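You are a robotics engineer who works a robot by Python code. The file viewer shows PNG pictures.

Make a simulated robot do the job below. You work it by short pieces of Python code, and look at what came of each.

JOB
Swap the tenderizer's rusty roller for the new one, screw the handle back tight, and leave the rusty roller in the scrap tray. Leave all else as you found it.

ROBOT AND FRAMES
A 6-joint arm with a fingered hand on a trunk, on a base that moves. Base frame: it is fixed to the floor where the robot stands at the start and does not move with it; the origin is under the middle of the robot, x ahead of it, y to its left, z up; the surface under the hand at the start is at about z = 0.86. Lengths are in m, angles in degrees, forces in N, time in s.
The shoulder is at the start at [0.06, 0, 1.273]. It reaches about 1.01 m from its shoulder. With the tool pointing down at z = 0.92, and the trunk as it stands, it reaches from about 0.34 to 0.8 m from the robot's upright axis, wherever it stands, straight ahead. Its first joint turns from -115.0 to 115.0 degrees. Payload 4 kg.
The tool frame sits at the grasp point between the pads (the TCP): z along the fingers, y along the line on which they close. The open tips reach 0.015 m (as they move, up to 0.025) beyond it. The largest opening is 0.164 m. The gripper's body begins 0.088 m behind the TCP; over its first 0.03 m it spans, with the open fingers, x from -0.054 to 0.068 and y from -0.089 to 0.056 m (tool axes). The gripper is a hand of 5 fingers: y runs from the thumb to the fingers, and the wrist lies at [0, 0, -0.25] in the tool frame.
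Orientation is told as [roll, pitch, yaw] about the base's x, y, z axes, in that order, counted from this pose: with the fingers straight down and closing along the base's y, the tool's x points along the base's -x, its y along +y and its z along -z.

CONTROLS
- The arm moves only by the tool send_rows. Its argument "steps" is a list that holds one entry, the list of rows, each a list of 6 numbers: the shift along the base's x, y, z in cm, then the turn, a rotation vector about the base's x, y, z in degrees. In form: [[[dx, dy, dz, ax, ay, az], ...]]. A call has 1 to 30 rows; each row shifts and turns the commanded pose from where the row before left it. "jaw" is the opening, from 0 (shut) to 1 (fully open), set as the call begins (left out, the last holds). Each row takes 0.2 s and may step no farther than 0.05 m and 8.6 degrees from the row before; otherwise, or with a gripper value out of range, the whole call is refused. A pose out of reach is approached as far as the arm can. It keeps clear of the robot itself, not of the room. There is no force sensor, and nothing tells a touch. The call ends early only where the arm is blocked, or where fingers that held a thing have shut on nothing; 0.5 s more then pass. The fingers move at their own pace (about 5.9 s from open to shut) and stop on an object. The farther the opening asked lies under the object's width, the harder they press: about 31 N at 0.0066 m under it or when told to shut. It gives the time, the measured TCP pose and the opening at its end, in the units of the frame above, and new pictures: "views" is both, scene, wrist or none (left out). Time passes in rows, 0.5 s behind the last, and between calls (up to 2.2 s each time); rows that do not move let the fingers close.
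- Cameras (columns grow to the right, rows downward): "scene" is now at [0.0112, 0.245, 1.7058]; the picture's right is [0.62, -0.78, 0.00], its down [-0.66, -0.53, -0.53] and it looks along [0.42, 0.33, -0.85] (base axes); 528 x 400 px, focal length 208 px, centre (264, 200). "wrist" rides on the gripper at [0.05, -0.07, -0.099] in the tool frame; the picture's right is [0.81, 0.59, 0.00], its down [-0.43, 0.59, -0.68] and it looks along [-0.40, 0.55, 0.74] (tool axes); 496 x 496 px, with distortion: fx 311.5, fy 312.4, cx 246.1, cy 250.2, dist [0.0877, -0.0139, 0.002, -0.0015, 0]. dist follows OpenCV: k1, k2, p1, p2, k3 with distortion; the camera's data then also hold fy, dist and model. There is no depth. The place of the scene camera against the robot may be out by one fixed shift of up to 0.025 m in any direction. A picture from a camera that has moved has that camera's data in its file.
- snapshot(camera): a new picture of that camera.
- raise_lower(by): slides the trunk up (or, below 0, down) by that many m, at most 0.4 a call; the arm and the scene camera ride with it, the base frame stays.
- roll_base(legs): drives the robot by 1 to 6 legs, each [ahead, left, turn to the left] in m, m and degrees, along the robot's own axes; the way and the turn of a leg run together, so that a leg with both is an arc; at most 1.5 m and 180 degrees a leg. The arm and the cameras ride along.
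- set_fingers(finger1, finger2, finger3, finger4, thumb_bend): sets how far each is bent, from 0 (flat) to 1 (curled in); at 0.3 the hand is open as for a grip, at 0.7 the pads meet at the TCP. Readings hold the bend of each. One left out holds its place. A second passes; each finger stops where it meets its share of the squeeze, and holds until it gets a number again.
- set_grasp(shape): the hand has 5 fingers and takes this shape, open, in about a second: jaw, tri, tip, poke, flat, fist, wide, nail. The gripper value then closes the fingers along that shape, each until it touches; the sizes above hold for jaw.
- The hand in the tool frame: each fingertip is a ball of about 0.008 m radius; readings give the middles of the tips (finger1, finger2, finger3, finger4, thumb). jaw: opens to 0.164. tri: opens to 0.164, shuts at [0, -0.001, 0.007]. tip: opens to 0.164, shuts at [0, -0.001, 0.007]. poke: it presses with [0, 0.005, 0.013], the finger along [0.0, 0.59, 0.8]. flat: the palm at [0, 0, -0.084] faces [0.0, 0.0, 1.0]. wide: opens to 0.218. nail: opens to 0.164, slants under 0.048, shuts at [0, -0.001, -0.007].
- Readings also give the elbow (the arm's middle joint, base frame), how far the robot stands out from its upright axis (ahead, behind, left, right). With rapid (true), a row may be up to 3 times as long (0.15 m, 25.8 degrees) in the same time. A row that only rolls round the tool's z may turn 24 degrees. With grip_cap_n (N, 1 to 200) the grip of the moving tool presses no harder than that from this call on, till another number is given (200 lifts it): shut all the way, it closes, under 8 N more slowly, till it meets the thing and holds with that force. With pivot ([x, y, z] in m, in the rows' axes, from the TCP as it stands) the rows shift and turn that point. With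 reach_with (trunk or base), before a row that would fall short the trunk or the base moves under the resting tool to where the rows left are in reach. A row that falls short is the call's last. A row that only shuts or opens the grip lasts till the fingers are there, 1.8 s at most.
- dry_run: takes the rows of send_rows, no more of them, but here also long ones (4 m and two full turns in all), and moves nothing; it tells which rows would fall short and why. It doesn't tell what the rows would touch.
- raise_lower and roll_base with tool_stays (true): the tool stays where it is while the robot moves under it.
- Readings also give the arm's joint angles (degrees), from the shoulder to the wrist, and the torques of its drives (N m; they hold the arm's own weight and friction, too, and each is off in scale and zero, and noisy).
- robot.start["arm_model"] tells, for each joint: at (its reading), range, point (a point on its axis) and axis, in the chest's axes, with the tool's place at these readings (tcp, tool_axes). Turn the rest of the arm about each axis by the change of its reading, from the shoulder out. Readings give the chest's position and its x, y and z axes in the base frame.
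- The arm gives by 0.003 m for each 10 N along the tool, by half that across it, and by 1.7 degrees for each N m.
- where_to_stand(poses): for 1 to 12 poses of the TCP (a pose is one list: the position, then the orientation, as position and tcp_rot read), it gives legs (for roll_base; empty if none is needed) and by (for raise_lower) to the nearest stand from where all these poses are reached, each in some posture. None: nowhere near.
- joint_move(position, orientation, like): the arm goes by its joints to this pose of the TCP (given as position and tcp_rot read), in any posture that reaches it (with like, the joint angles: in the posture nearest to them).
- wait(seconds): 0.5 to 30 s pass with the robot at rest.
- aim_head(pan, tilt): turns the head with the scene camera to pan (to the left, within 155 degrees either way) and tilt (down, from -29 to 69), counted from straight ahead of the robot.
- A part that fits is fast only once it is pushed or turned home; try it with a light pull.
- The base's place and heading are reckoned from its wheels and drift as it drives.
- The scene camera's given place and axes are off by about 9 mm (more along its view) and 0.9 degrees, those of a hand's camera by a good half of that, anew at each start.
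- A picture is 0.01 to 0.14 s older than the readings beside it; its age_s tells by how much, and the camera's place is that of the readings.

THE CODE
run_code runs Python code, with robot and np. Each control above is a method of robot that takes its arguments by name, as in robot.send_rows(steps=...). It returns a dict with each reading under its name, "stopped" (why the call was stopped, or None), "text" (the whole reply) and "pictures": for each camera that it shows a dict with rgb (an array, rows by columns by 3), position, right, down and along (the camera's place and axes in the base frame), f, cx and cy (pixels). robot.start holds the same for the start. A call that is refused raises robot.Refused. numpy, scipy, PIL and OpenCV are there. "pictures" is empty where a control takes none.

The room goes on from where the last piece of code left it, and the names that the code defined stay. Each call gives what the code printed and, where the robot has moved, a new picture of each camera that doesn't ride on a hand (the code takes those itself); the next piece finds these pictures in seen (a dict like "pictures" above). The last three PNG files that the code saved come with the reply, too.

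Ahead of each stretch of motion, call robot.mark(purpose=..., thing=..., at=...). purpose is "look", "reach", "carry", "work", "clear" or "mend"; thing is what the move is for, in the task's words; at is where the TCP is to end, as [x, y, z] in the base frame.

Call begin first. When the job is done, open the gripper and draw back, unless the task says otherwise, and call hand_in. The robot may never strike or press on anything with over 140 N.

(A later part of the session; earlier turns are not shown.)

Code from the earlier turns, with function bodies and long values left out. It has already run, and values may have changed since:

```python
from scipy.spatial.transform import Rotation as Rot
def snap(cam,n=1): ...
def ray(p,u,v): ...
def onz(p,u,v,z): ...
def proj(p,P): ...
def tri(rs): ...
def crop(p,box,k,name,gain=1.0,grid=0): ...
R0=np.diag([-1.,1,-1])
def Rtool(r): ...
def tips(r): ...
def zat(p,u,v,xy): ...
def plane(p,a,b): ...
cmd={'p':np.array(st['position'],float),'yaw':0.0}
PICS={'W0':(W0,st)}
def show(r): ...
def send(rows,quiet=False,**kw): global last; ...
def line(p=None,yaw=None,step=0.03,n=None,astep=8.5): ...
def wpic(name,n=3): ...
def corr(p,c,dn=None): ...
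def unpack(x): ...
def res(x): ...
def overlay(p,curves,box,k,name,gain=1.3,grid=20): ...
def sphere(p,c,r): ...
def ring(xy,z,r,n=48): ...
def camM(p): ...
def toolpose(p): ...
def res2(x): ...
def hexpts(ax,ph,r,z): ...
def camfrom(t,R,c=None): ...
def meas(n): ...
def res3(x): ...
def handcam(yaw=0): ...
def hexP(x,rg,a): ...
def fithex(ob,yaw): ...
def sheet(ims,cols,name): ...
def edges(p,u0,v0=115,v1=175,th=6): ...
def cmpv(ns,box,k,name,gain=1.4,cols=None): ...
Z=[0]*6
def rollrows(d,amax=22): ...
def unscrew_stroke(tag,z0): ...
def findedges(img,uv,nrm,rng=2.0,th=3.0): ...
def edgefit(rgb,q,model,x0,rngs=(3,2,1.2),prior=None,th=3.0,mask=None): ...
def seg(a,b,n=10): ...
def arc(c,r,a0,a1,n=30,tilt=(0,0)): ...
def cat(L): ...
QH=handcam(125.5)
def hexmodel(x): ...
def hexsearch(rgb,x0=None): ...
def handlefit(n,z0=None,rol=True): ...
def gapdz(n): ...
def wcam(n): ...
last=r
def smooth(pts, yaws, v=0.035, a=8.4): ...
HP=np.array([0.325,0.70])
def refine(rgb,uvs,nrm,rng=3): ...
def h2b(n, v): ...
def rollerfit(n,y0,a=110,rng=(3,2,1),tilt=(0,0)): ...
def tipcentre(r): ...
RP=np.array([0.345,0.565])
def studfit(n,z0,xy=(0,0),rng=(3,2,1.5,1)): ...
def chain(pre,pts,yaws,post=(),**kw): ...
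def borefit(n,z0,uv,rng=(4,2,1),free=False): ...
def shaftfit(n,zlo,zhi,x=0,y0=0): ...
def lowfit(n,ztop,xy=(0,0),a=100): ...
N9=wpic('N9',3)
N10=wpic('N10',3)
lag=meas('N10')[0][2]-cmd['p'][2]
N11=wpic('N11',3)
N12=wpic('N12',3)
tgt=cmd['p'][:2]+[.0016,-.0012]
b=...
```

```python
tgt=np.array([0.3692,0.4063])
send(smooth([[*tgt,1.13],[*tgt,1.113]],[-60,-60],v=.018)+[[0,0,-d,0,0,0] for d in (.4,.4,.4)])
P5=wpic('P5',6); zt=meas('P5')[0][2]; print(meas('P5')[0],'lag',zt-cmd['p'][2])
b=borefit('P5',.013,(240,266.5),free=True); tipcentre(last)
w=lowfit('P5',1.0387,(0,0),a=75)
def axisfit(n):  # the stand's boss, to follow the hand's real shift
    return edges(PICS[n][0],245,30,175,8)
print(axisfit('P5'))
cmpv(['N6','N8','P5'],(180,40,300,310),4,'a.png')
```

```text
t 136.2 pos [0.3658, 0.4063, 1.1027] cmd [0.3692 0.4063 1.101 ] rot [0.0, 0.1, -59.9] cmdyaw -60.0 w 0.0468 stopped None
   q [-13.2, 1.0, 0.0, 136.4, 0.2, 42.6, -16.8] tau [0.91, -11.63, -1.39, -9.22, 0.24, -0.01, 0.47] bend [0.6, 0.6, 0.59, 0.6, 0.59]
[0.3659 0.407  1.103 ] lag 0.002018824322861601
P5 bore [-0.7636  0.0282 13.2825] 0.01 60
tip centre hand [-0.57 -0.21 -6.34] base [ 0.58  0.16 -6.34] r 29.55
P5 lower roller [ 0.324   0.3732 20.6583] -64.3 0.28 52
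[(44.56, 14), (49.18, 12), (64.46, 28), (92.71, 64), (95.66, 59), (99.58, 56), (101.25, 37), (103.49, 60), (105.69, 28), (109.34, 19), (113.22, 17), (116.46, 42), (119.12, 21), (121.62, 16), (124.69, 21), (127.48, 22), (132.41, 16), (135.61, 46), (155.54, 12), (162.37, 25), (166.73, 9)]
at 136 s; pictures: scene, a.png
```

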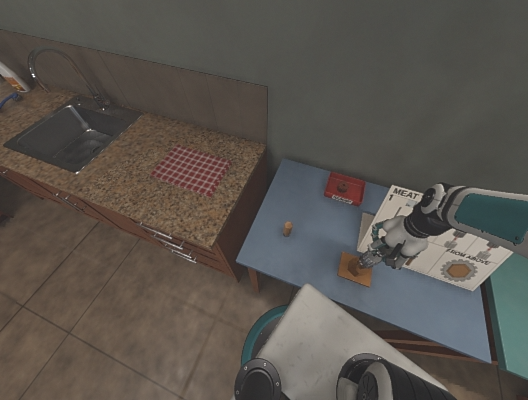

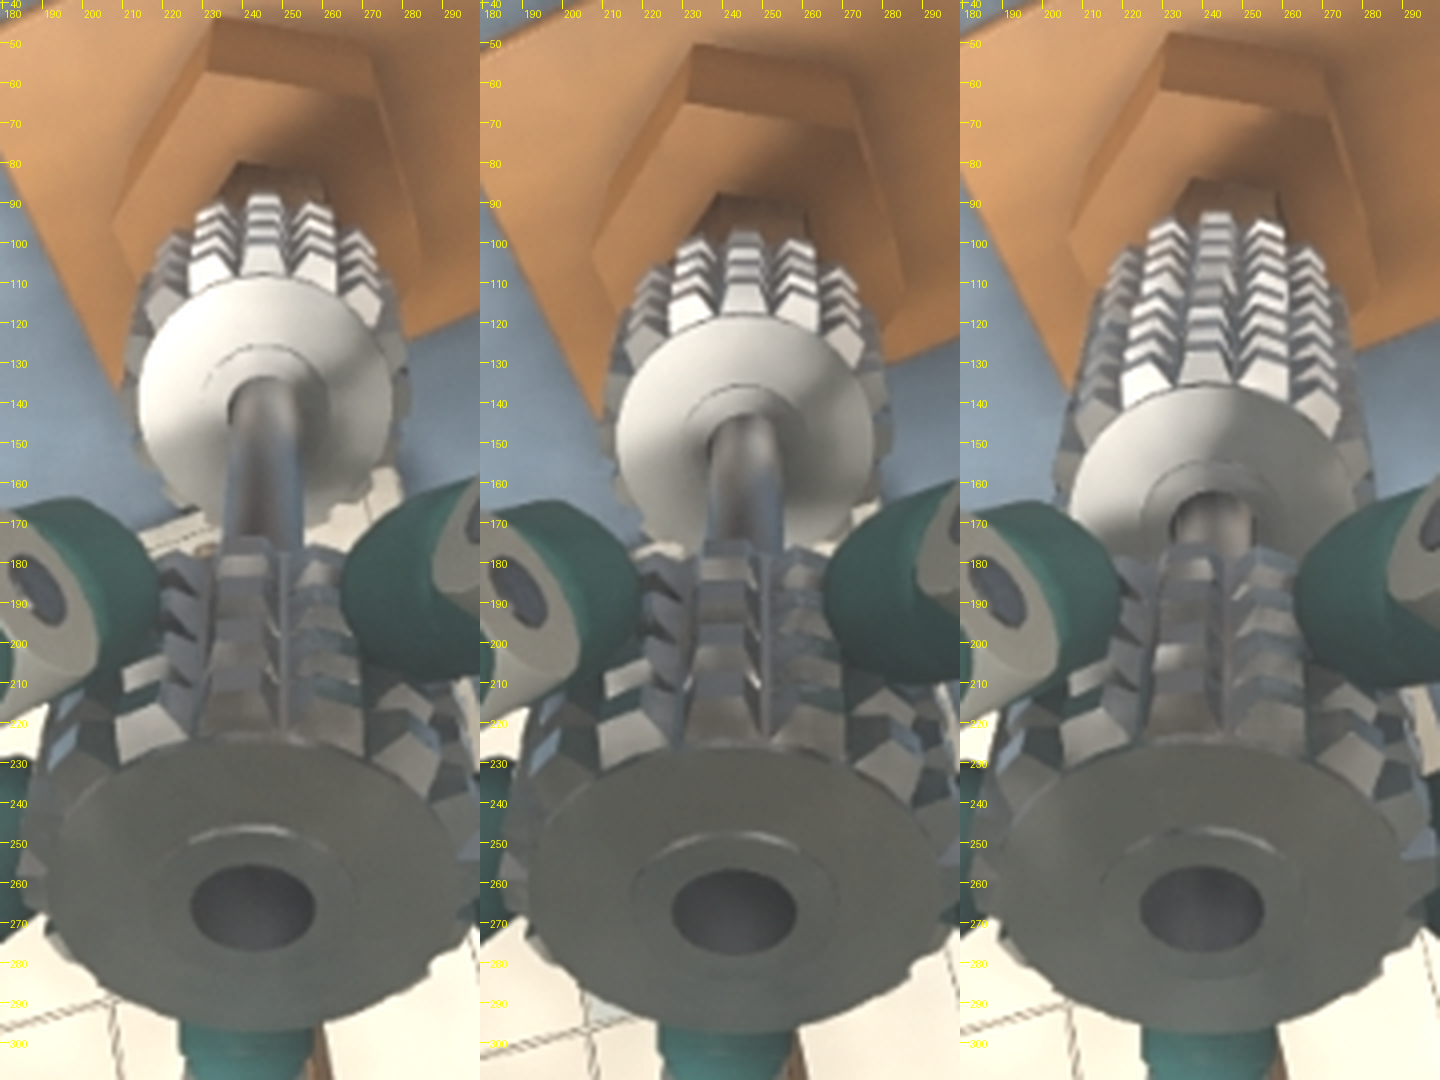

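```python
send([[0,0,-d,0,0,0] for d in (.4,.35,.35)])
P6=wpic('P6',2); lag=meas('P6')[0][2]-cmd['p'][2]; print('lag',lag)
if lag<.0035:
    send([[0,0,-d,0,0,0] for d in (.6,.9,.9,.6,.3)])
    P7=wpic('P7',3); lag=meas('P7')[0][2]-cmd['p'][2]; print('lag',lag)
    cmpv(['T4','P7'],(170,70,310,320),5,'a.png',1.5)
```

```text
t 137.1 pos [0.3671, 0.4056, 1.0914] cmd [0.3692 0.4063 1.09  ] rot [-0.1, 0.1, -59.9] cmdyaw -60.0 w 0.0467 stopped None
   q [-13.2, 2.6, 0.0, 136.7, 0.2, 40.7, -16.8] tau [-0.11, -13.26, -1.18, -8.3, 0.08, 0.07, 0.53] bend [0.6, 0.6, 0.59, 0.6, 0.59]
lag 0.001313769198239001
t 138.4 pos [0.3658, 0.4047, 1.0589] cmd [0.3692 0.4063 1.057 ] rot [-0.1, 0.1, -59.9] cmdyaw -60.0 w 0.0468 stopped None
   q [-13.1, 7.1, 0.0, 137.7, 0.3, 35.3, -17.0] tau [-0.09, -13.59, -1.23, -7.35, 0.16, 0.11, 0.52] bend [0.6, 0.6, 0.59, 0.6, 0.59]
lag 0.002490742016954206
at 138 s; pictures: scene, a.png
```

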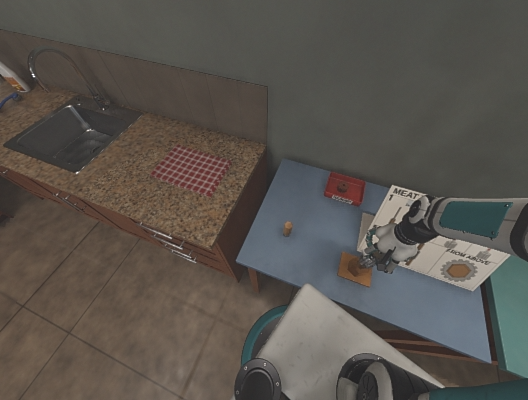

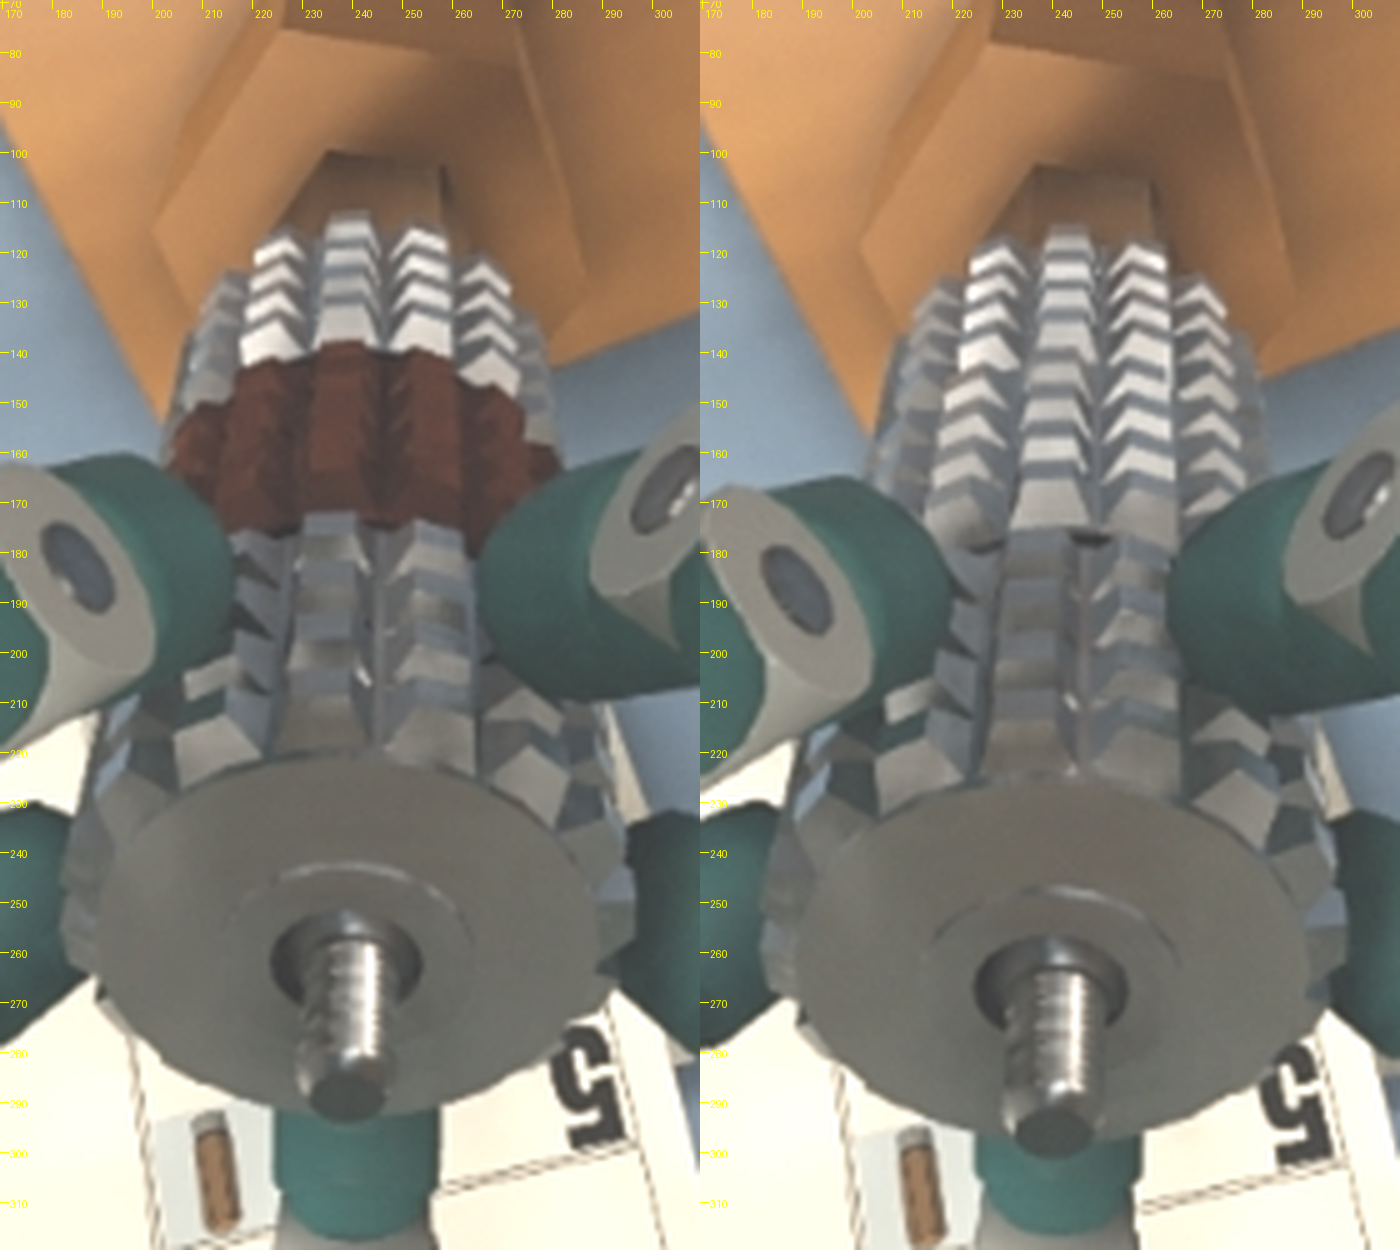

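```python
robot.mark(purpose='clear',thing='top roller',at=[0.366,0.405,1.12])
send([Z],jaw=0.39)
P8=wpic('P8',3); print(edges(P8,242,166,182))
if last['width']>.058:
    robot.mark(purpose='reach',thing='top handle',at=[0.3235,0.70,0.925])
    a0=cmd['p'][:2].copy()
    send(smooth([[*a0,1.118],[0.345,0.55,1.11],[*HP,1.0]],[-52,-5,40],v=.04))
    G1=wpic('G1',4); zt=meas('G1')[0][2]
    q=dict(QH);q['rgb']=G1['rgb']
    x,E,m,k=edgefit(G1['rgb'],QH,lambda w:cat([seg(hexP(np.r_[w[:2],.951-zt,0,0,w[2]],'B',a),hexP(np.r_[w[:2],.951-zt,0,0,w[2]],'B',a+60)) for a in range(0,360,60)]),[0,0,.2],(4,3,2,1)); print(x,m,k,h2b('G1',[x[0],x[1],.951-zt])*1000)
    overlay(q,[(hexmodel(np.r_[x[:2],.951-zt,0,0,x[2]])[0],'red')],(150,80,330,260),5,'a.png',1.6)
    cmpv(['T2','P8'],(170,70,310,320),4,'b.png',1.5)
```

```text
t 139.8 pos [0.3668, 0.405, 1.0591] cmd [0.3692 0.4063 1.057 ] rot [-0.1, 0.1, -59.9] cmdyaw -60.0 w 0.0639 stopped None
   q [-13.1, 7.3, 0.0, 137.6, 0.3, 35.2, -17.0] tau [0.24, -13.0, -1.46, -7.3, 0.18, 0.1, 0.49] bend [0.54, 0.55, 0.55, 0.54, 0.55]
[(169.75, 6), (171.53, 10), (175.31, 25)]
t 143.1 pos [0.3228, 0.6985, 1.0023] cmd [0.325 0.7   1.   ] rot [-0.2, 0.2, 40.1] cmdyaw 40.0 w 0.0641 stopped None
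   q [-51.6, 29.6, 0.0, 114.7, -0.1, 35.8, -78.2] tau [0.45, -21.05, -1.0, -7.21, 0.26, 0.02, 0.44] bend [0.54, 0.55, 0.55, 0.54, 0.55]
[-0.0012  0.001   0.2179] 0.17577719426492028 44 [  0.8567   1.0758 -51.8279]
at 143 s; pictures: scene, a.png, b.png
```

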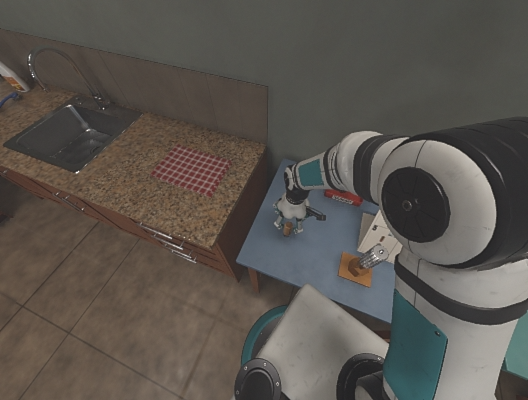

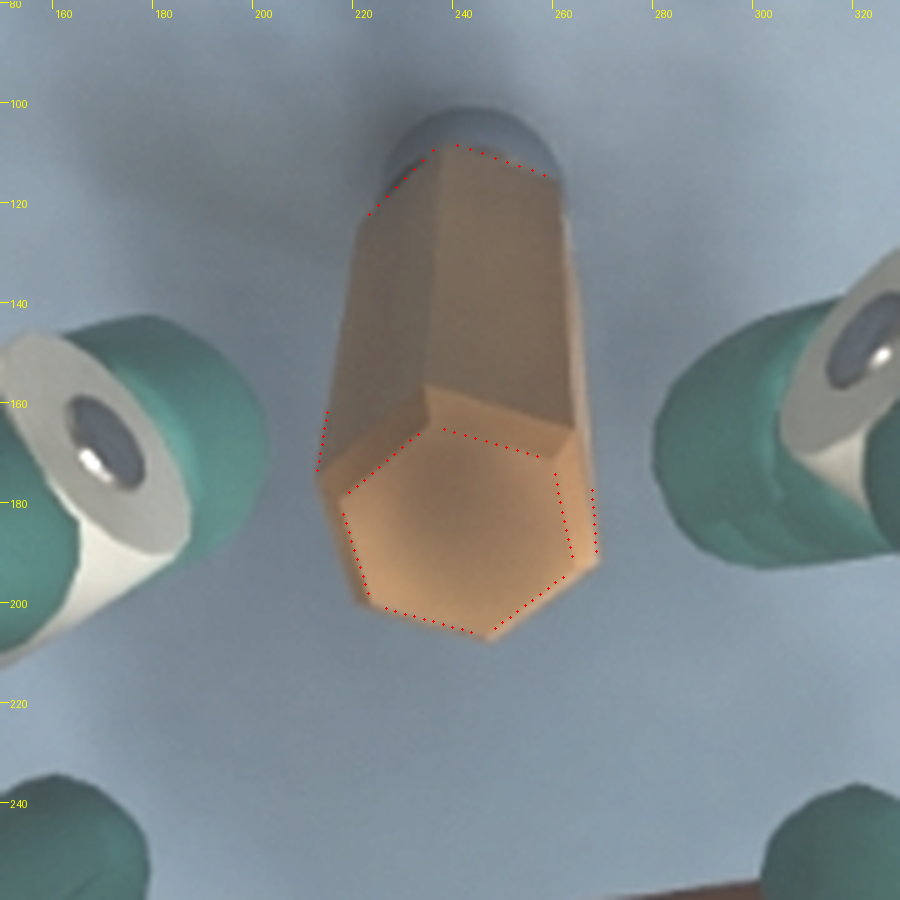

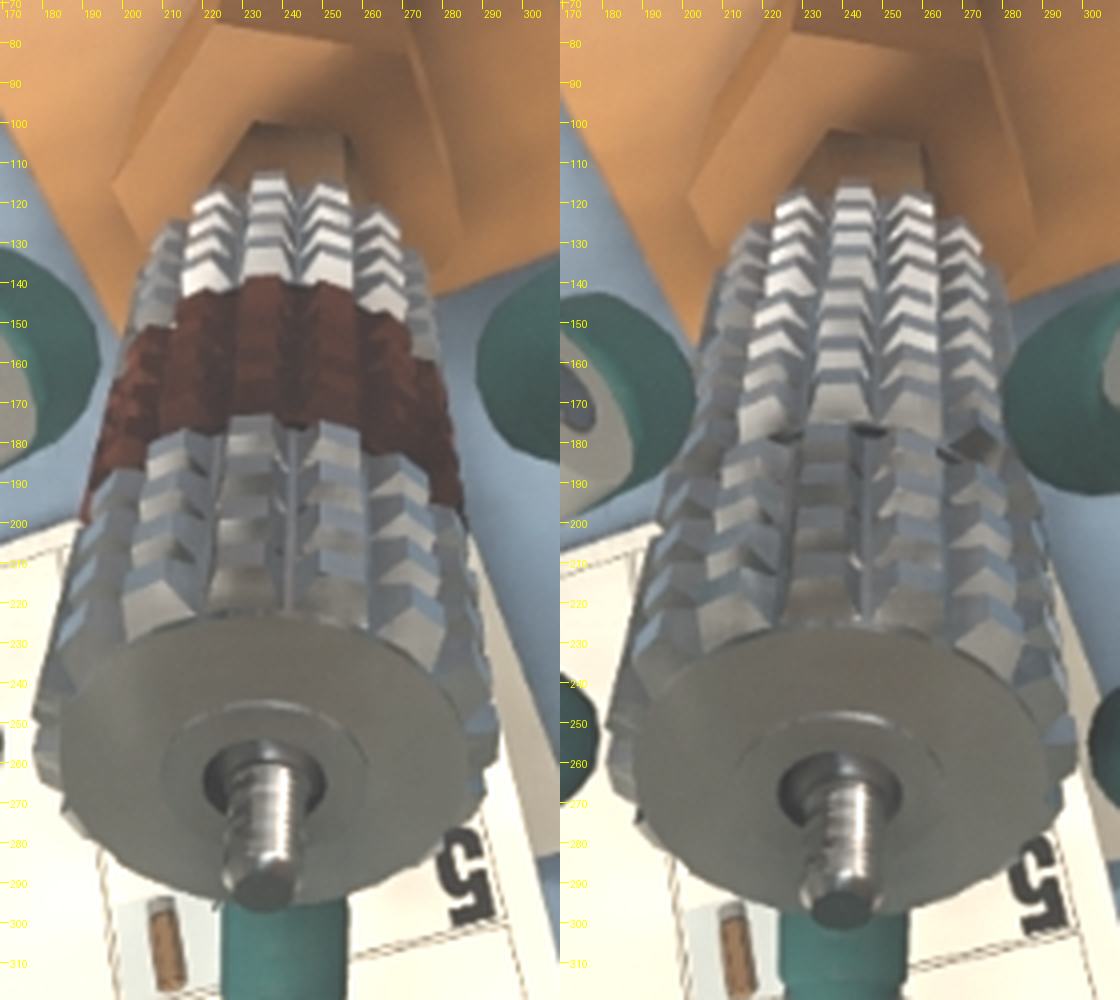

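```python
tgt=HP+[.0003,.0003]
send(smooth([[*tgt,0.96],[*tgt,0.9228]],[40,40],v=.025),jaw=0.29)
G2=wpic('G2',3); x=handlefit('G2',rol=False)
def ferrule(n,z):
    w,E,m,k=edgefit(PICS[n][0]['rgb'],QH,lambda w:arc([w[0],w[1],z],w[2],-75,75,40),[0,0,.0147],(4,3,2,1)); print(n,'ferrule',w*1000,round(z*1000,1),round(m,2),k); return w
if np.linalg.norm(x[:2])<.0025:
    send([Z],jaw=0.0,grip_cap_n=14)
    G3=wpic('G3',3); x=handlefit('G3',rol=False); tipcentre(last)
    cmpv(['G2','G3'],(170,120,310,330),4,'a.png',1.8)
```

```text
t 144.3 pos [0.3235, 0.6996, 0.926] cmd [0.3253 0.7003 0.9228] rot [0.0, 0.1, 39.9] cmdyaw 40.0 w 0.0474 stopped None
   q [-51.5, 40.0, 0.0, 112.8, 0.0, 27.2, -78.2] tau [0.35, -22.74, -1.24, -5.96, 0.12, -0.01, 0.45] bend [0.59, 0.59, 0.59, 0.59, 0.59]
G2 A [-0.08  0.43 25.95] tilt [-0.31  0.1 ] ph 12.5 (0.11,67)
t 146.2 pos [0.3235, 0.6995, 0.926] cmd [0.3253 0.7003 0.9228] rot [0.0, 0.0, 39.9] cmdyaw 40.0 w 0.0257 stopped None
   q [-51.5, 40.0, 0.0, 112.9, 0.0, 27.2, -78.2] tau [0.01, -22.32, -1.4, -6.55, 0.2, 0.06, 0.46] bend [0.64, 0.63, 0.64, 0.64, 0.64]
G3 A [ 0.13 -0.21 26.22] tilt [-0.64 -0.4 ] ph 11.7 (0.12,69)
tip centre hand [-1.24 -1.32 -6.1 ] base [-1.41  1.13 -6.1 ] r 20.31
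at 146 s; pictures: scene, a.png
```

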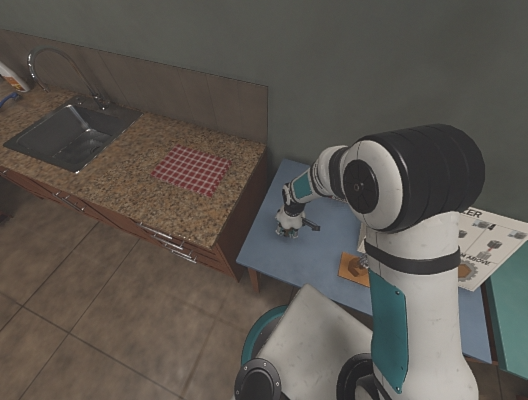

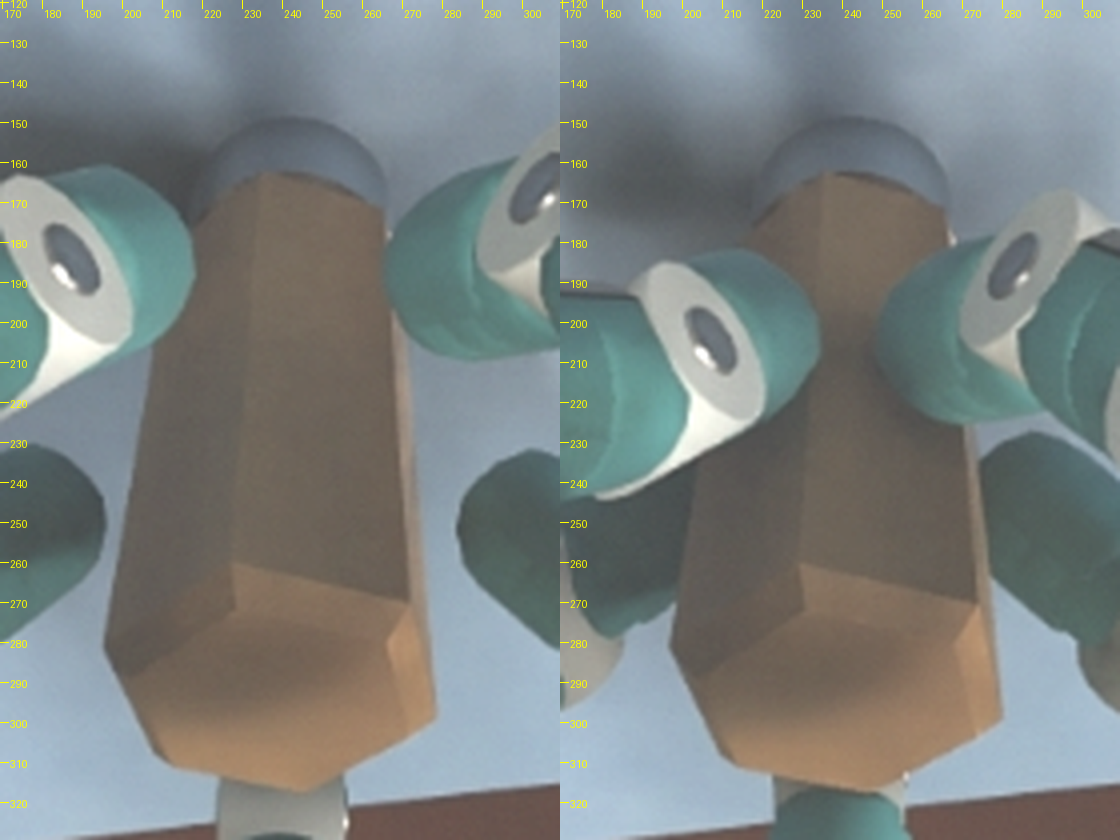

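```python
robot.mark(purpose='carry',thing='top handle back onto the stud',at=[0.3665,0.405,1.147])
AX3=np.array([0.3692,0.4063])
send(smooth([[*tgt,0.99],[0.35,0.53,1.165],[*AX3,1.19]],[48,72,87],v=.04))
G4=wpic('G4',6); zt=meas('G4')[0][2]; print(meas('G4')[0],Rot.from_matrix(meas('G4')[1]@R0).as_euler('xyz',degrees=True))
x=handlefit('G4',rol=False)
def ferr(n,z=-.0655):
    w,E,m,k=edgefit(PICS[n][0]['rgb'],QH,lambda w:arc([w[0],w[1],z],.01474,-75,75,40),[-.001,0],(4,3,2,1)); print(n,'ferrule',w*1000,round(m,2),k); return w
def topfit(n,z0,a=100):
    w,E,m,k=edgefit(PICS[n][0]['rgb'],QH,lambda w:arc([w[0],w[1],z0],.02107,-a,a,60),[0,0],(5,3,2,1)); print(n,'top roller',w*1000,round(z0*1000,1),round(m,2),k); return w
for n in ('U6c','H1','G4'):
    zt=meas(n)[0][2]; f_=ferr(n); w=topfit(n,1.0738-zt); rollerfit(n,[*w,1.0738-zt])
    if n!='U6c': studfit(n,1.0871-zt,w)
cmpv(['H1','G4'],(190,40,295,200),6,'a.png',1.3)
```

```text
t 149.2 pos [0.3655, 0.405, 1.1914] cmd [0.3692 0.4063 1.19  ] rot [0.0, 0.1, 87.1] cmdyaw 87.0 w 0.0266 stopped None
   q [-13.3, -8.6, 0.0, 131.4, -0.2, 57.3, -163.5] tau [-0.23, -9.72, -1.33, -10.18, 0.08, 0.04, 0.56] bend [0.64, 0.63, 0.64, 0.64, 0.64]
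[0.3651 0.4049 1.1908] [-0.0013  0.1972 87.1834]
G4 A [ 0.08 -0.39 26.41] tilt [-0.97 -0.57] ph 11.8 (0.15,84)
U6c ferrule [-1.2534  0.64  ] 0.12 39
U6c top roller [0.402  0.3541] -81.2 0.12 60
U6c roller [  0.6608   0.3398 -80.4568] 0.12 60
H1 ferrule [-1.2085  0.6307] 0.01 40
H1 top roller [-0.2281  1.1715] -128.0 0.12 60
H1 roller [   0.1966    1.1446 -126.5655] 0.01 60
H1 stud [-0.477   1.6001] z -114.7 0.02 38
G4 ferrule [-1.4536  0.5158] 0.05 39
G4 top roller [0.3975 0.9118] -117.0 0.12 60
G4 roller [   0.7504    0.8888 -115.8454] 0.12 60
G4 stud [0.4193 1.5153] z -103.7 0.12 39
at 149 s; pictures: scene, a.png
```

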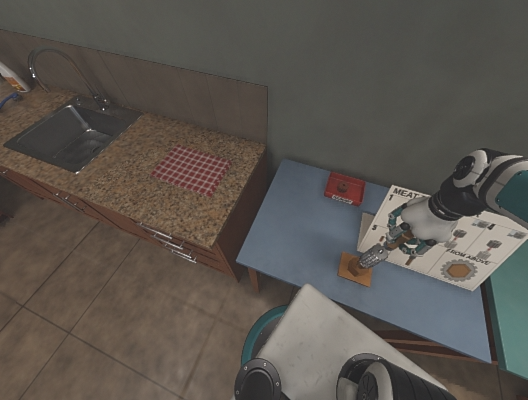

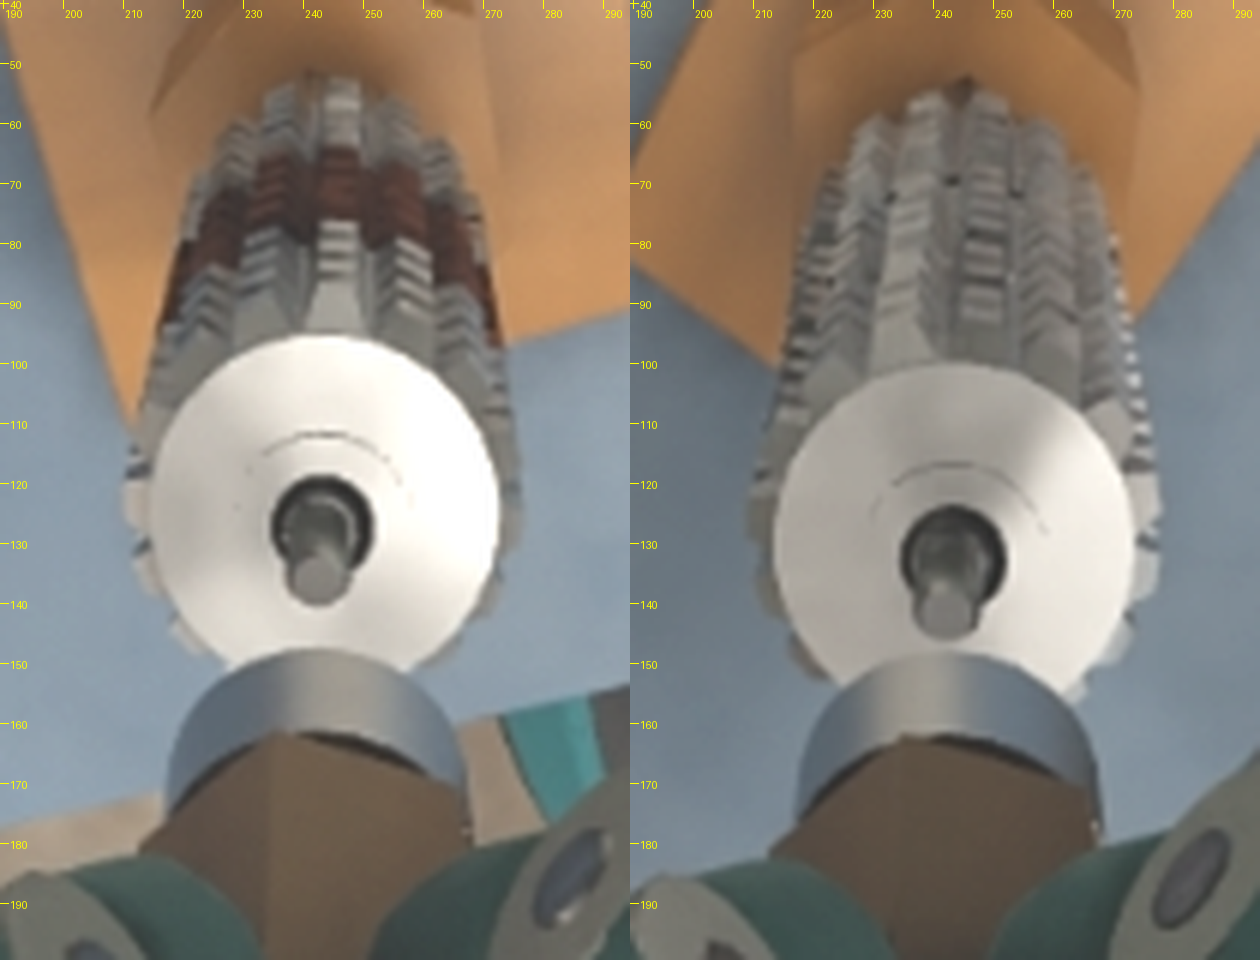

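```python
for n in ('W6','W11','U3c','U4c','U5c'):
    x=handlefit(n,rol=False); ferr(n,x[2]-.0916); 
    dz={'W6':93.1,'W11':94.2,'U3c':95.3,'U4c':96.5,'U5c':97.6}[n]/1000+.0008; topfit(n,x[2]-dz)
send(smooth([[*(AX3+[0,.0003]),1.17],[*(AX3+[0,.0003]),1.1555]],[87,87],v=.016))
G5=wpic('G5',6); zt=meas('G5')[0][2]; print(meas('G5')[0],Rot.from_matrix(meas('G5')[1]@R0).as_euler('xyz',degrees=True))
f_=ferr('G5'); w=topfit('G5',1.0738-zt); rollerfit('G5',[*w,1.0738-zt])
cmpv(['U6c','G5'],(190,60,295,200),6,'a.png',1.3)
```

```text
W6 A [-3.34  1.31 25.04] tilt [-1.73 -0.1 ] ph -8.4 (0.14,81)
W6 ferrule [-1.1563  0.1844] 0.31 27
W6 top roller [-3.4368  1.4599] -68.9 0.14 56
W11 A [-0.56 -2.02 25.15] tilt [-0.34 -1.16] ph 19.5 (0.13,78)
W11 ferrule [0.0121 0.2448] 0.31 28
W11 top roller [-1.4    -0.9219] -69.8 0.15 58
U3c A [ 0.63 -0.57 25.66] tilt [-0.82  0.04] ph -13.0 (0.17,83)
U3c ferrule [-1.0895 -0.4145] 0.13 31
U3c top roller [-0.4736 -0.5352] -70.4 0.08 57
U4c A [ 1.86 -0.73 25.25] tilt [-0.39 -0.42] ph 15.3 (0.12,86)
U4c ferrule [-0.4009 -0.0821] 0.03 33
U4c top roller [ 0.3561 -0.3788] -72.0 0.12 58
U5c A [ 0.48 -0.49 25.42] tilt [-0.49 -0.14] ph -16.6 (0.12,72)
U5c ferrule [-1.5471 -0.0354] 0.12 37
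U5c top roller [-0.8884 -0.4684] -73.0 0.12 57
t 150.3 pos [0.3679, 0.4057, 1.1586] cmd [0.3692 0.4066 1.1555] rot [0.0, 0.2, 87.1] cmdyaw 87.0 w 0.0264 stopped None
   q [-13.5, -5.3, 0.0, 133.4, -0.3, 51.9, -163.2] tau [-0.41, -11.18, -1.38, -9.03, 0.17, -0.06, 0.55] bend [0.64, 0.63, 0.64, 0.64, 0.64]
[0.3672 0.4053 1.1586] [-0.0113  0.2296 87.1545]
G5 ferrule [-1.4449  0.5656] 0.02 38
G5 top roller [-0.0797 -0.481 ] -84.8 0.14 58
G5 roller [  0.2013  -0.4963 -83.942 ] 0.12 57
at 150 s; pictures: scene, a.png
```

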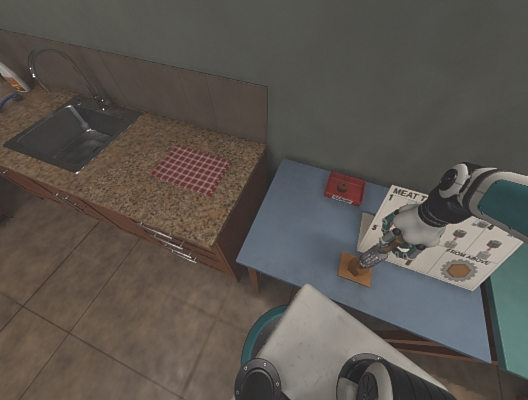

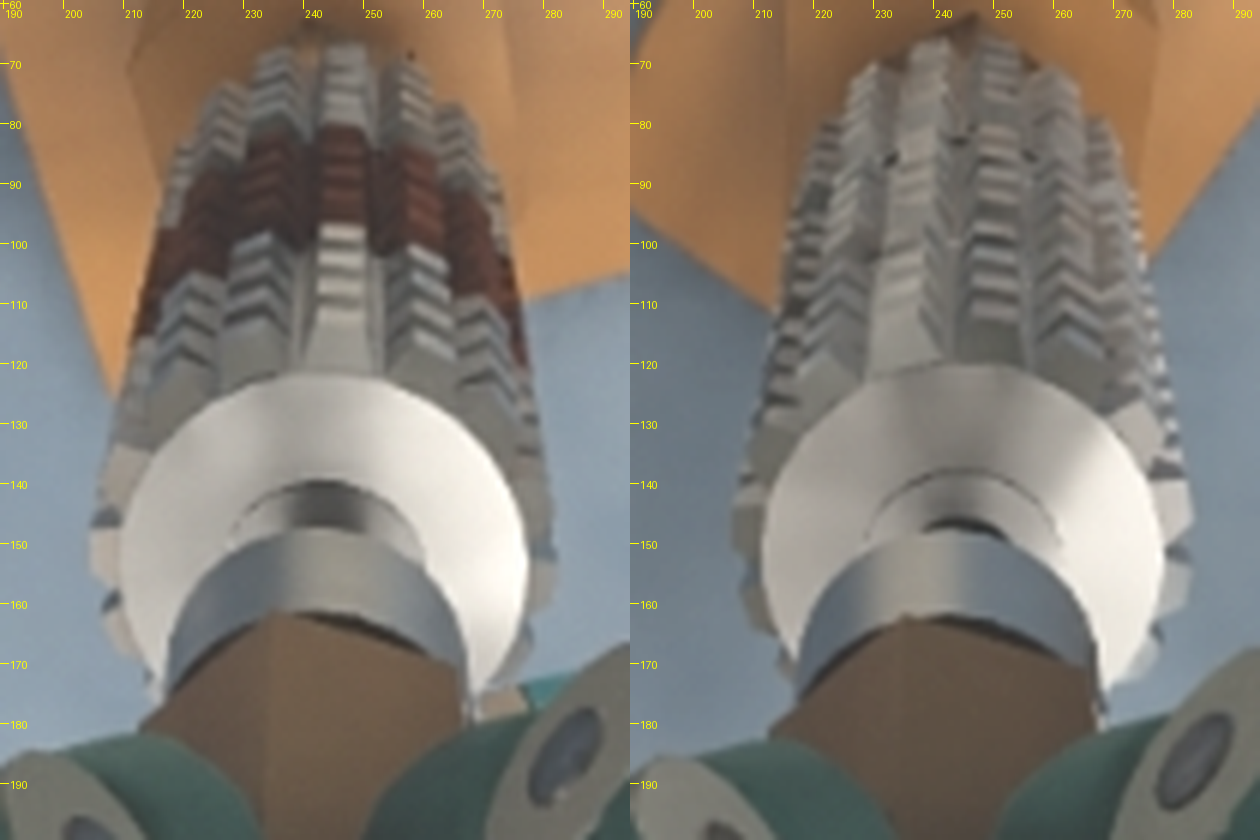

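```python
send([[.02,-.09,-.3,0,0,0],[0,0,-.3,0,0,0],[0,0,-.25,0,0,0],[0,0,-.2,0,0,0]])
G6=wpic('G6',6); zt=meas('G6')[0][2]; print(meas('G6')[0],'lag',zt-cmd['p'][2])
f_=ferr('G6'); w=topfit('G6',1.0738-zt); gapdz('G6')
cmpv(['U5c','G6'],(190,60,295,330),5,'a.png',1.3)
```

```text
t 151.5 pos [0.3666, 0.404, 1.1481] cmd [0.3694 0.4057 1.145 ] rot [0.0, 0.2, 87.1] cmdyaw 87.0 w 0.0255 stopped None
   q [-13.3, -4.3, 0.0, 134.2, -0.3, 50.0, -163.4] tau [-0.1, -10.28, -1.4, -8.89, 0.2, 0.11, 0.55] bend [0.64, 0.63, 0.64, 0.64, 0.64]
[0.3673 0.4045 1.1482] lag 0.0031869710610190616
G6 ferrule [-1.7258  0.4432] 0.11 38
G6 top roller [-1.0848  0.2625] -74.4 0.11 57
G6 A [ 0.13 -0.54 26.28] tilt [-0.65 -0.71] ph 11.9 (0.15,84)
   roller [ -0.6795   0.2606 -73.4469] (0.1174776342628559, 47) dz 99.72299362195585
at 151 s; pictures: scene, a.png
```

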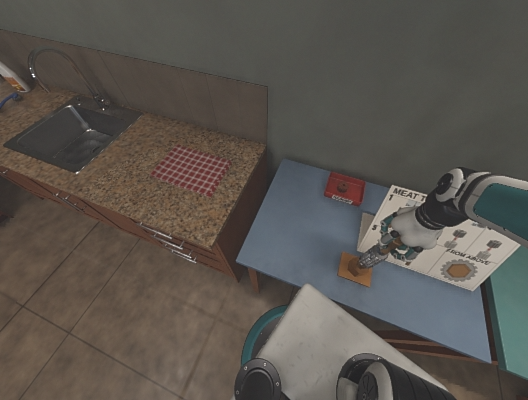

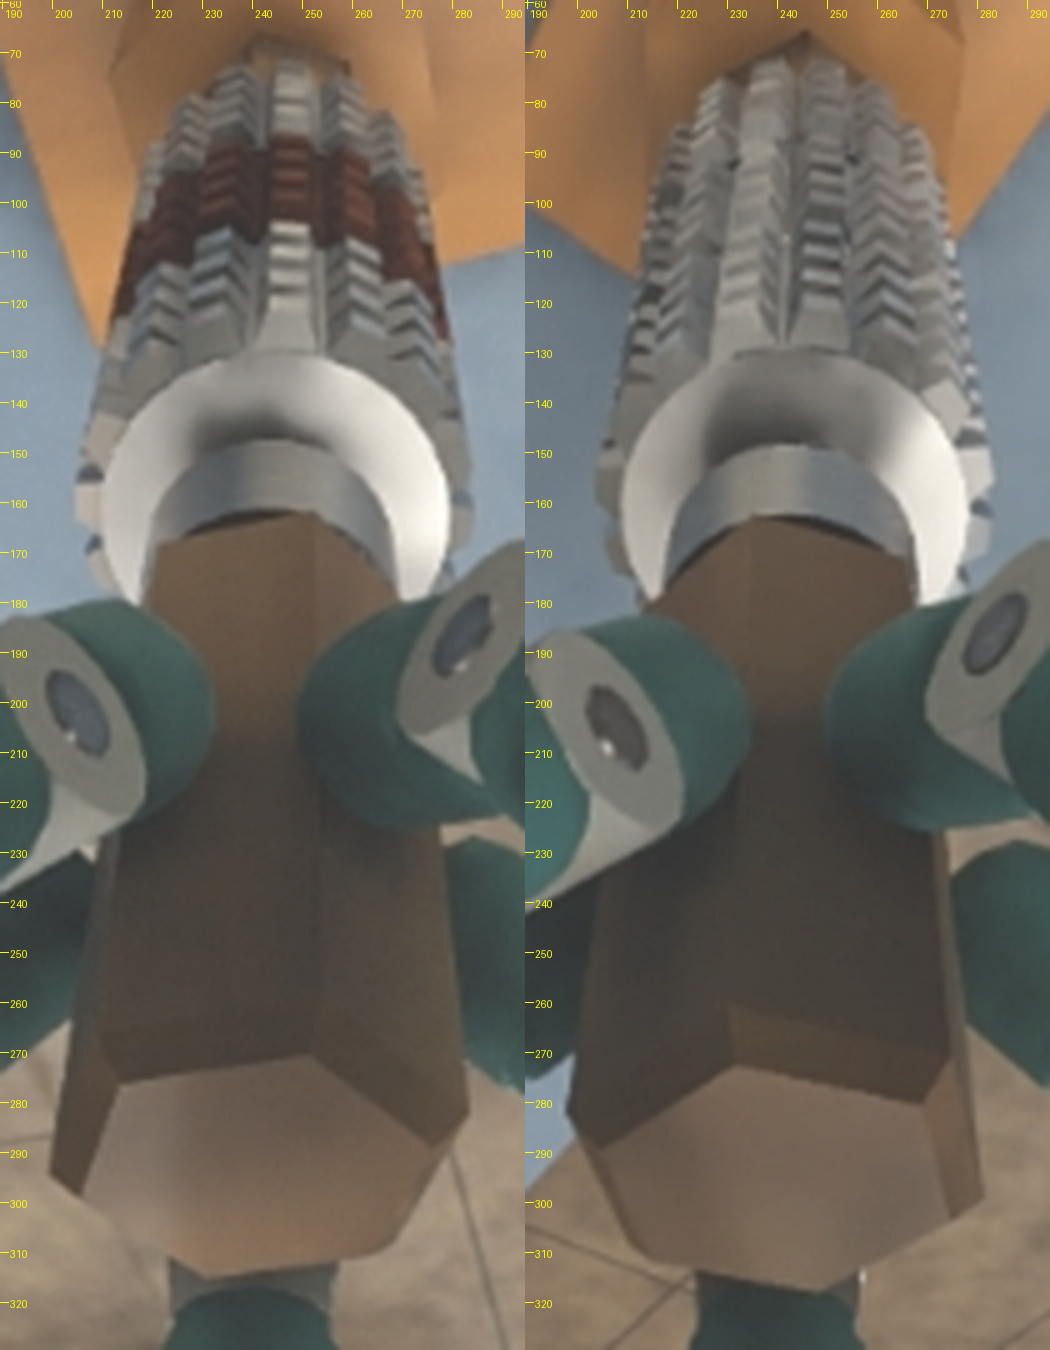

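```python
robot.mark(purpose='work',thing='screw the top handle on',at=[0.367,0.4045,1.145])
send([[0,0,-.2,0,0,0],[0,0,-.2,0,0,0]]+[[0,0,-.02,0,0,-8]]*5)
G7=wpic('G7',4); zt=meas('G7')[0][2]; print(meas('G7')[0],'lag',zt-cmd['p'][2]); dz=gapdz('G7'); print(last['fingertips'])
if abs(last['joint torques'][6]-.5)<.2:
    send(rollrows(-241-cmd['yaw'],20))
    G8=wpic('G8',4); zt=meas('G8')[0][2]; print(meas('G8')[0],'lag',zt-cmd['p'][2]); dz=gapdz('G8'); print(last['fingertips'])
    cmpv(['G7','G8'],(190,20,295,330),4,'a.png',1.3)
```

```text
t 153.4 pos [0.3668, 0.405, 1.1458] cmd [0.3694 0.4057 1.14  ] rot [0.2, 0.1, 47.1] cmdyaw 47.0 w 0.0259 stopped None
   q [-13.2, -3.7, 0.0, 134.0, 0.0, 49.8, -123.8] tau [0.03, -8.21, -1.37, -6.85, 0.39, 0.14, 0.5] bend [0.64, 0.63, 0.64, 0.64, 0.64]
[0.3672 0.4052 1.1457] lag 0.005745241275410873
G7 A [ 0.39 -0.39 26.87] tilt [-0.66 -0.23] ph 12.0 (0.13,75)
   roller [ -0.2612  -0.5711 -70.7854] (0.2600427462232887, 43) dz 97.65174572012084
[[0.0191, -0.006, 0.005], [0.0126, 0.0181, 0.006], [-0.0119, 0.0168, 0.006], [-0.0188, -0.005, 0.0057], [0.0004, -0.0186, 0.0064]]
t 157.0 pos [0.3668, 0.405, 1.1445] cmd [0.3694 0.4057 1.14  ] rot [0.0, 0.3, 119.2] cmdyaw -241.0 w 0.0259 stopped None
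   q [-13.4, -3.9, 0.0, 134.4, -0.3, 49.4, 164.5] tau [-0.46, -9.69, -1.32, -6.87, 0.13, 0.28, 0.56] bend [0.64, 0.63, 0.64, 0.64, 0.64]
[0.3674 0.4053 1.1443] lag 0.004264775209056548
G8 A [ 0.14 -0.53 26.62] tilt [-0.84 -0.14] ph 11.9 (0.16,86)
   roller [ -1.0831  -0.6177 -70.2721] (0.08904638054005001, 49) dz 96.88842118210101
[[0.0204, -0.0058, 0.0049], [0.0126, 0.0181, 0.006], [-0.0119, 0.0168, 0.006], [-0.0188, -0.005, 0.0057], [0.0004, -0.0186, 0.0064]]
at 157 s; pictures: scene, a.png
```

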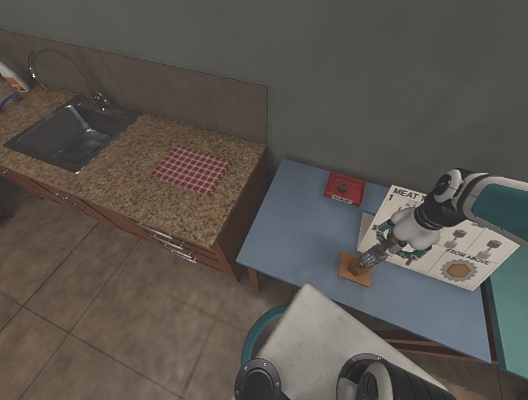

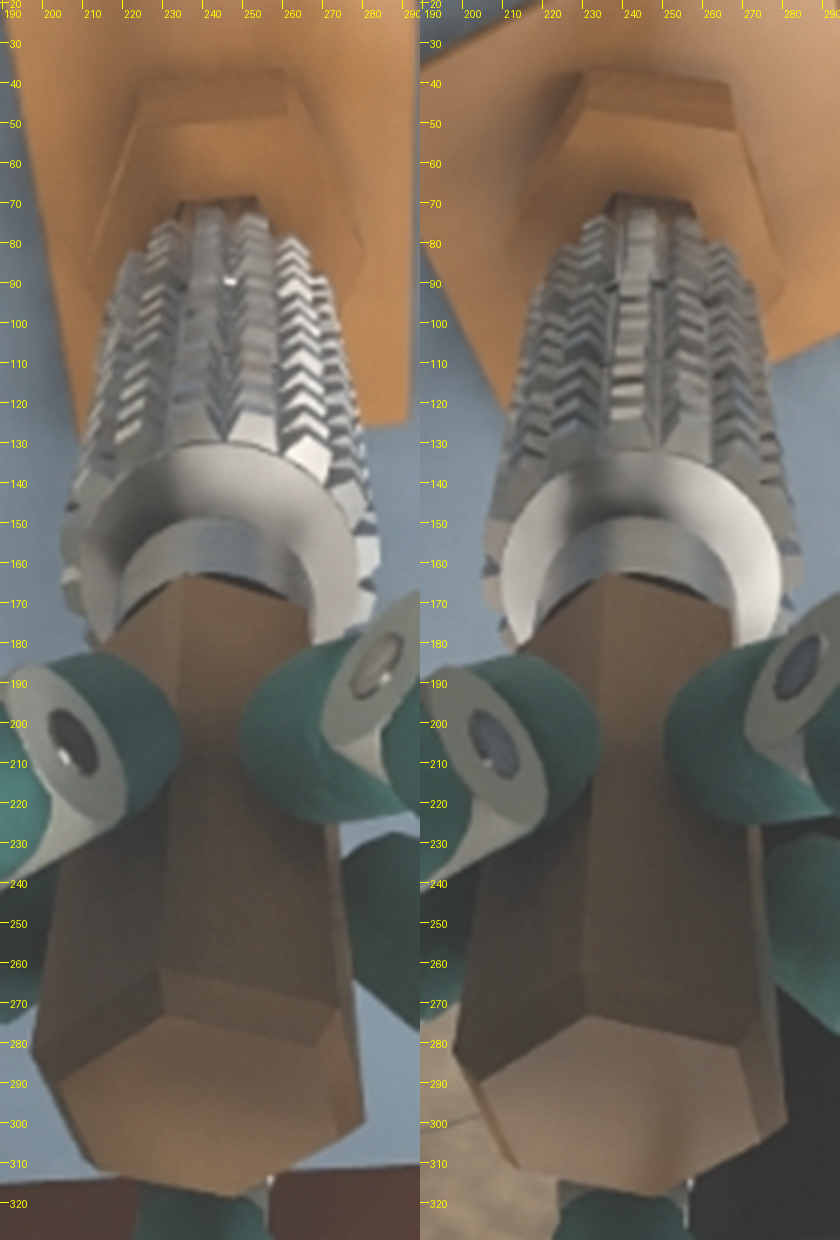

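```python
def twist(r):
    T=np.array(r['fingertips'])[:4]; a=np.degrees(np.arctan2(T[:,1],T[:,0])); return float(np.mean((a-[-18,54,126,198]+180)%360-180))
def regrip(tag,cap=14,yaw=87):
    send([Z]+rollrows(yaw-cmd['yaw'],23.5),jaw=0.29,quiet=True); wpic(tag+'a',2)
    x=handlefit(tag+'a',z0=.027,rol=False); print('   top at',round(meas(tag+'a')[0][2]+x[2],4),round(cmd['p'][2]+x[2],4))
    assert np.linalg.norm(x[:2])<.004
    send([Z],jaw=0.0,grip_cap_n=cap,quiet=True); wpic(tag+'b',2); return handlefit(tag+'b',z0=.027,rol=False)
turned=328
for i in (2,3,4):
    robot.mark(purpose='work',thing='screw the top handle on',at=[0.367,0.4045,float(cmd['p'][2]+.002)])
    xb=regrip('V%d'%i)
    send([[0,0,-.11,0,0,-8]]+rollrows(-320,22)); turned+=328
    wpic('V%dc'%i,4); dz=gapdz('V%dc'%i); print('twist',twist(last))
    if abs(twist(last))>6 or last['joint torques'][6]>.68: break
cmpv(['V%d%s'%(i,s) for s in 'abc'],(185,20,300,330),4,'a.png')
```

```text
V2a A [ 1.55  1.59 27.79] tilt [-0.57 -0.08] ph -15.0 (0.12,77)
   top at 1.1714 1.1678
V2b A [ 0.4   1.83 29.16] tilt [-0.53  0.09] ph -14.9 (0.12,77)
t 167.8 pos [0.3663, 0.4049, 1.1412] cmd [0.3694 0.4057 1.1389] rot [0.1, 0.2, 119.2] cmdyaw -241.0 w 0.0288 stopped None
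   q [-13.2, -3.6, 0.0, 134.7, -0.2, 48.9, 164.4] tau [-0.51, -11.27, -1.4, -9.01, 0.17, 0.26, 0.49] bend [0.65, 0.65, 0.64, 0.62, 0.63]
V2c A [ 0.43  2.17 29.33] tilt [-0.82  0.23] ph -14.8 (0.13,84)
   roller [ -0.4686   1.6145 -66.4396] (0.10362641729036376, 48) dz 95.77345650658674
twist 0.6214928568929494
V3a A [ 1.6   0.55 29.01] tilt [-0.49 -0.61] ph 16.9 (0.14,76)
   top at 1.17 1.1679
V3b A [ 0.8  -0.65 28.91] tilt [-0.79 -0.71] ph 16.9 (0.13,77)
t 178.5 pos [0.3667, 0.4054, 1.1394] cmd [0.3694 0.4057 1.1378] rot [-0.1, 0.2, 119.0] cmdyaw -241.0 w 0.0251 stopped None
   q [-13.3, -3.5, 0.0, 134.7, -0.1, 48.7, 164.5] tau [-0.09, -11.63, -1.58, -9.06, 0.2, -0.01, 0.55] bend [0.64, 0.64, 0.64, 0.65, 0.64]
V3c A [ 0.96 -0.73 28.98] tilt [-0.52 -0.49] ph 17.0 (0.11,78)
   roller [ -0.3246  -0.5621 -65.9981] (0.05323855221671714, 48) dz 94.9783730054347
twist 0.9922394426669783
V4a A [ 1.66  0.76 28.21] tilt [-0.34 -0.46] ph -10.9 (0.13,89)
   top at 1.1684 1.166
V4b A [ 0.3   0.48 29.2 ] tilt [-0.67 -0.43] ph -10.2 (0.16,84)
t 188.7 pos [0.3676, 0.4054, 1.1403] cmd [0.3694 0.4057 1.1367] rot [0.2, 0.2, 119.0] cmdyaw -241.0 w 0.026 stopped None
   q [-13.4, -3.3, 0.0, 134.7, -0.3, 48.6, 164.8] tau [-0.43, -11.76, -1.28, -8.67, 0.31, 0.14, 0.52] bend [0.65, 0.65, 0.64, 0.63, 0.64]
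V4c A [-0.11  0.83 29.05] tilt [-0.81 -0.12] ph -11.0 (0.14,86)
   roller [ -0.9708   0.459  -64.5465] (0.10383420392428652, 49) dz 93.59863404572951
twist 1.527943102487633
at 189 s; pictures: scene, a.png
```

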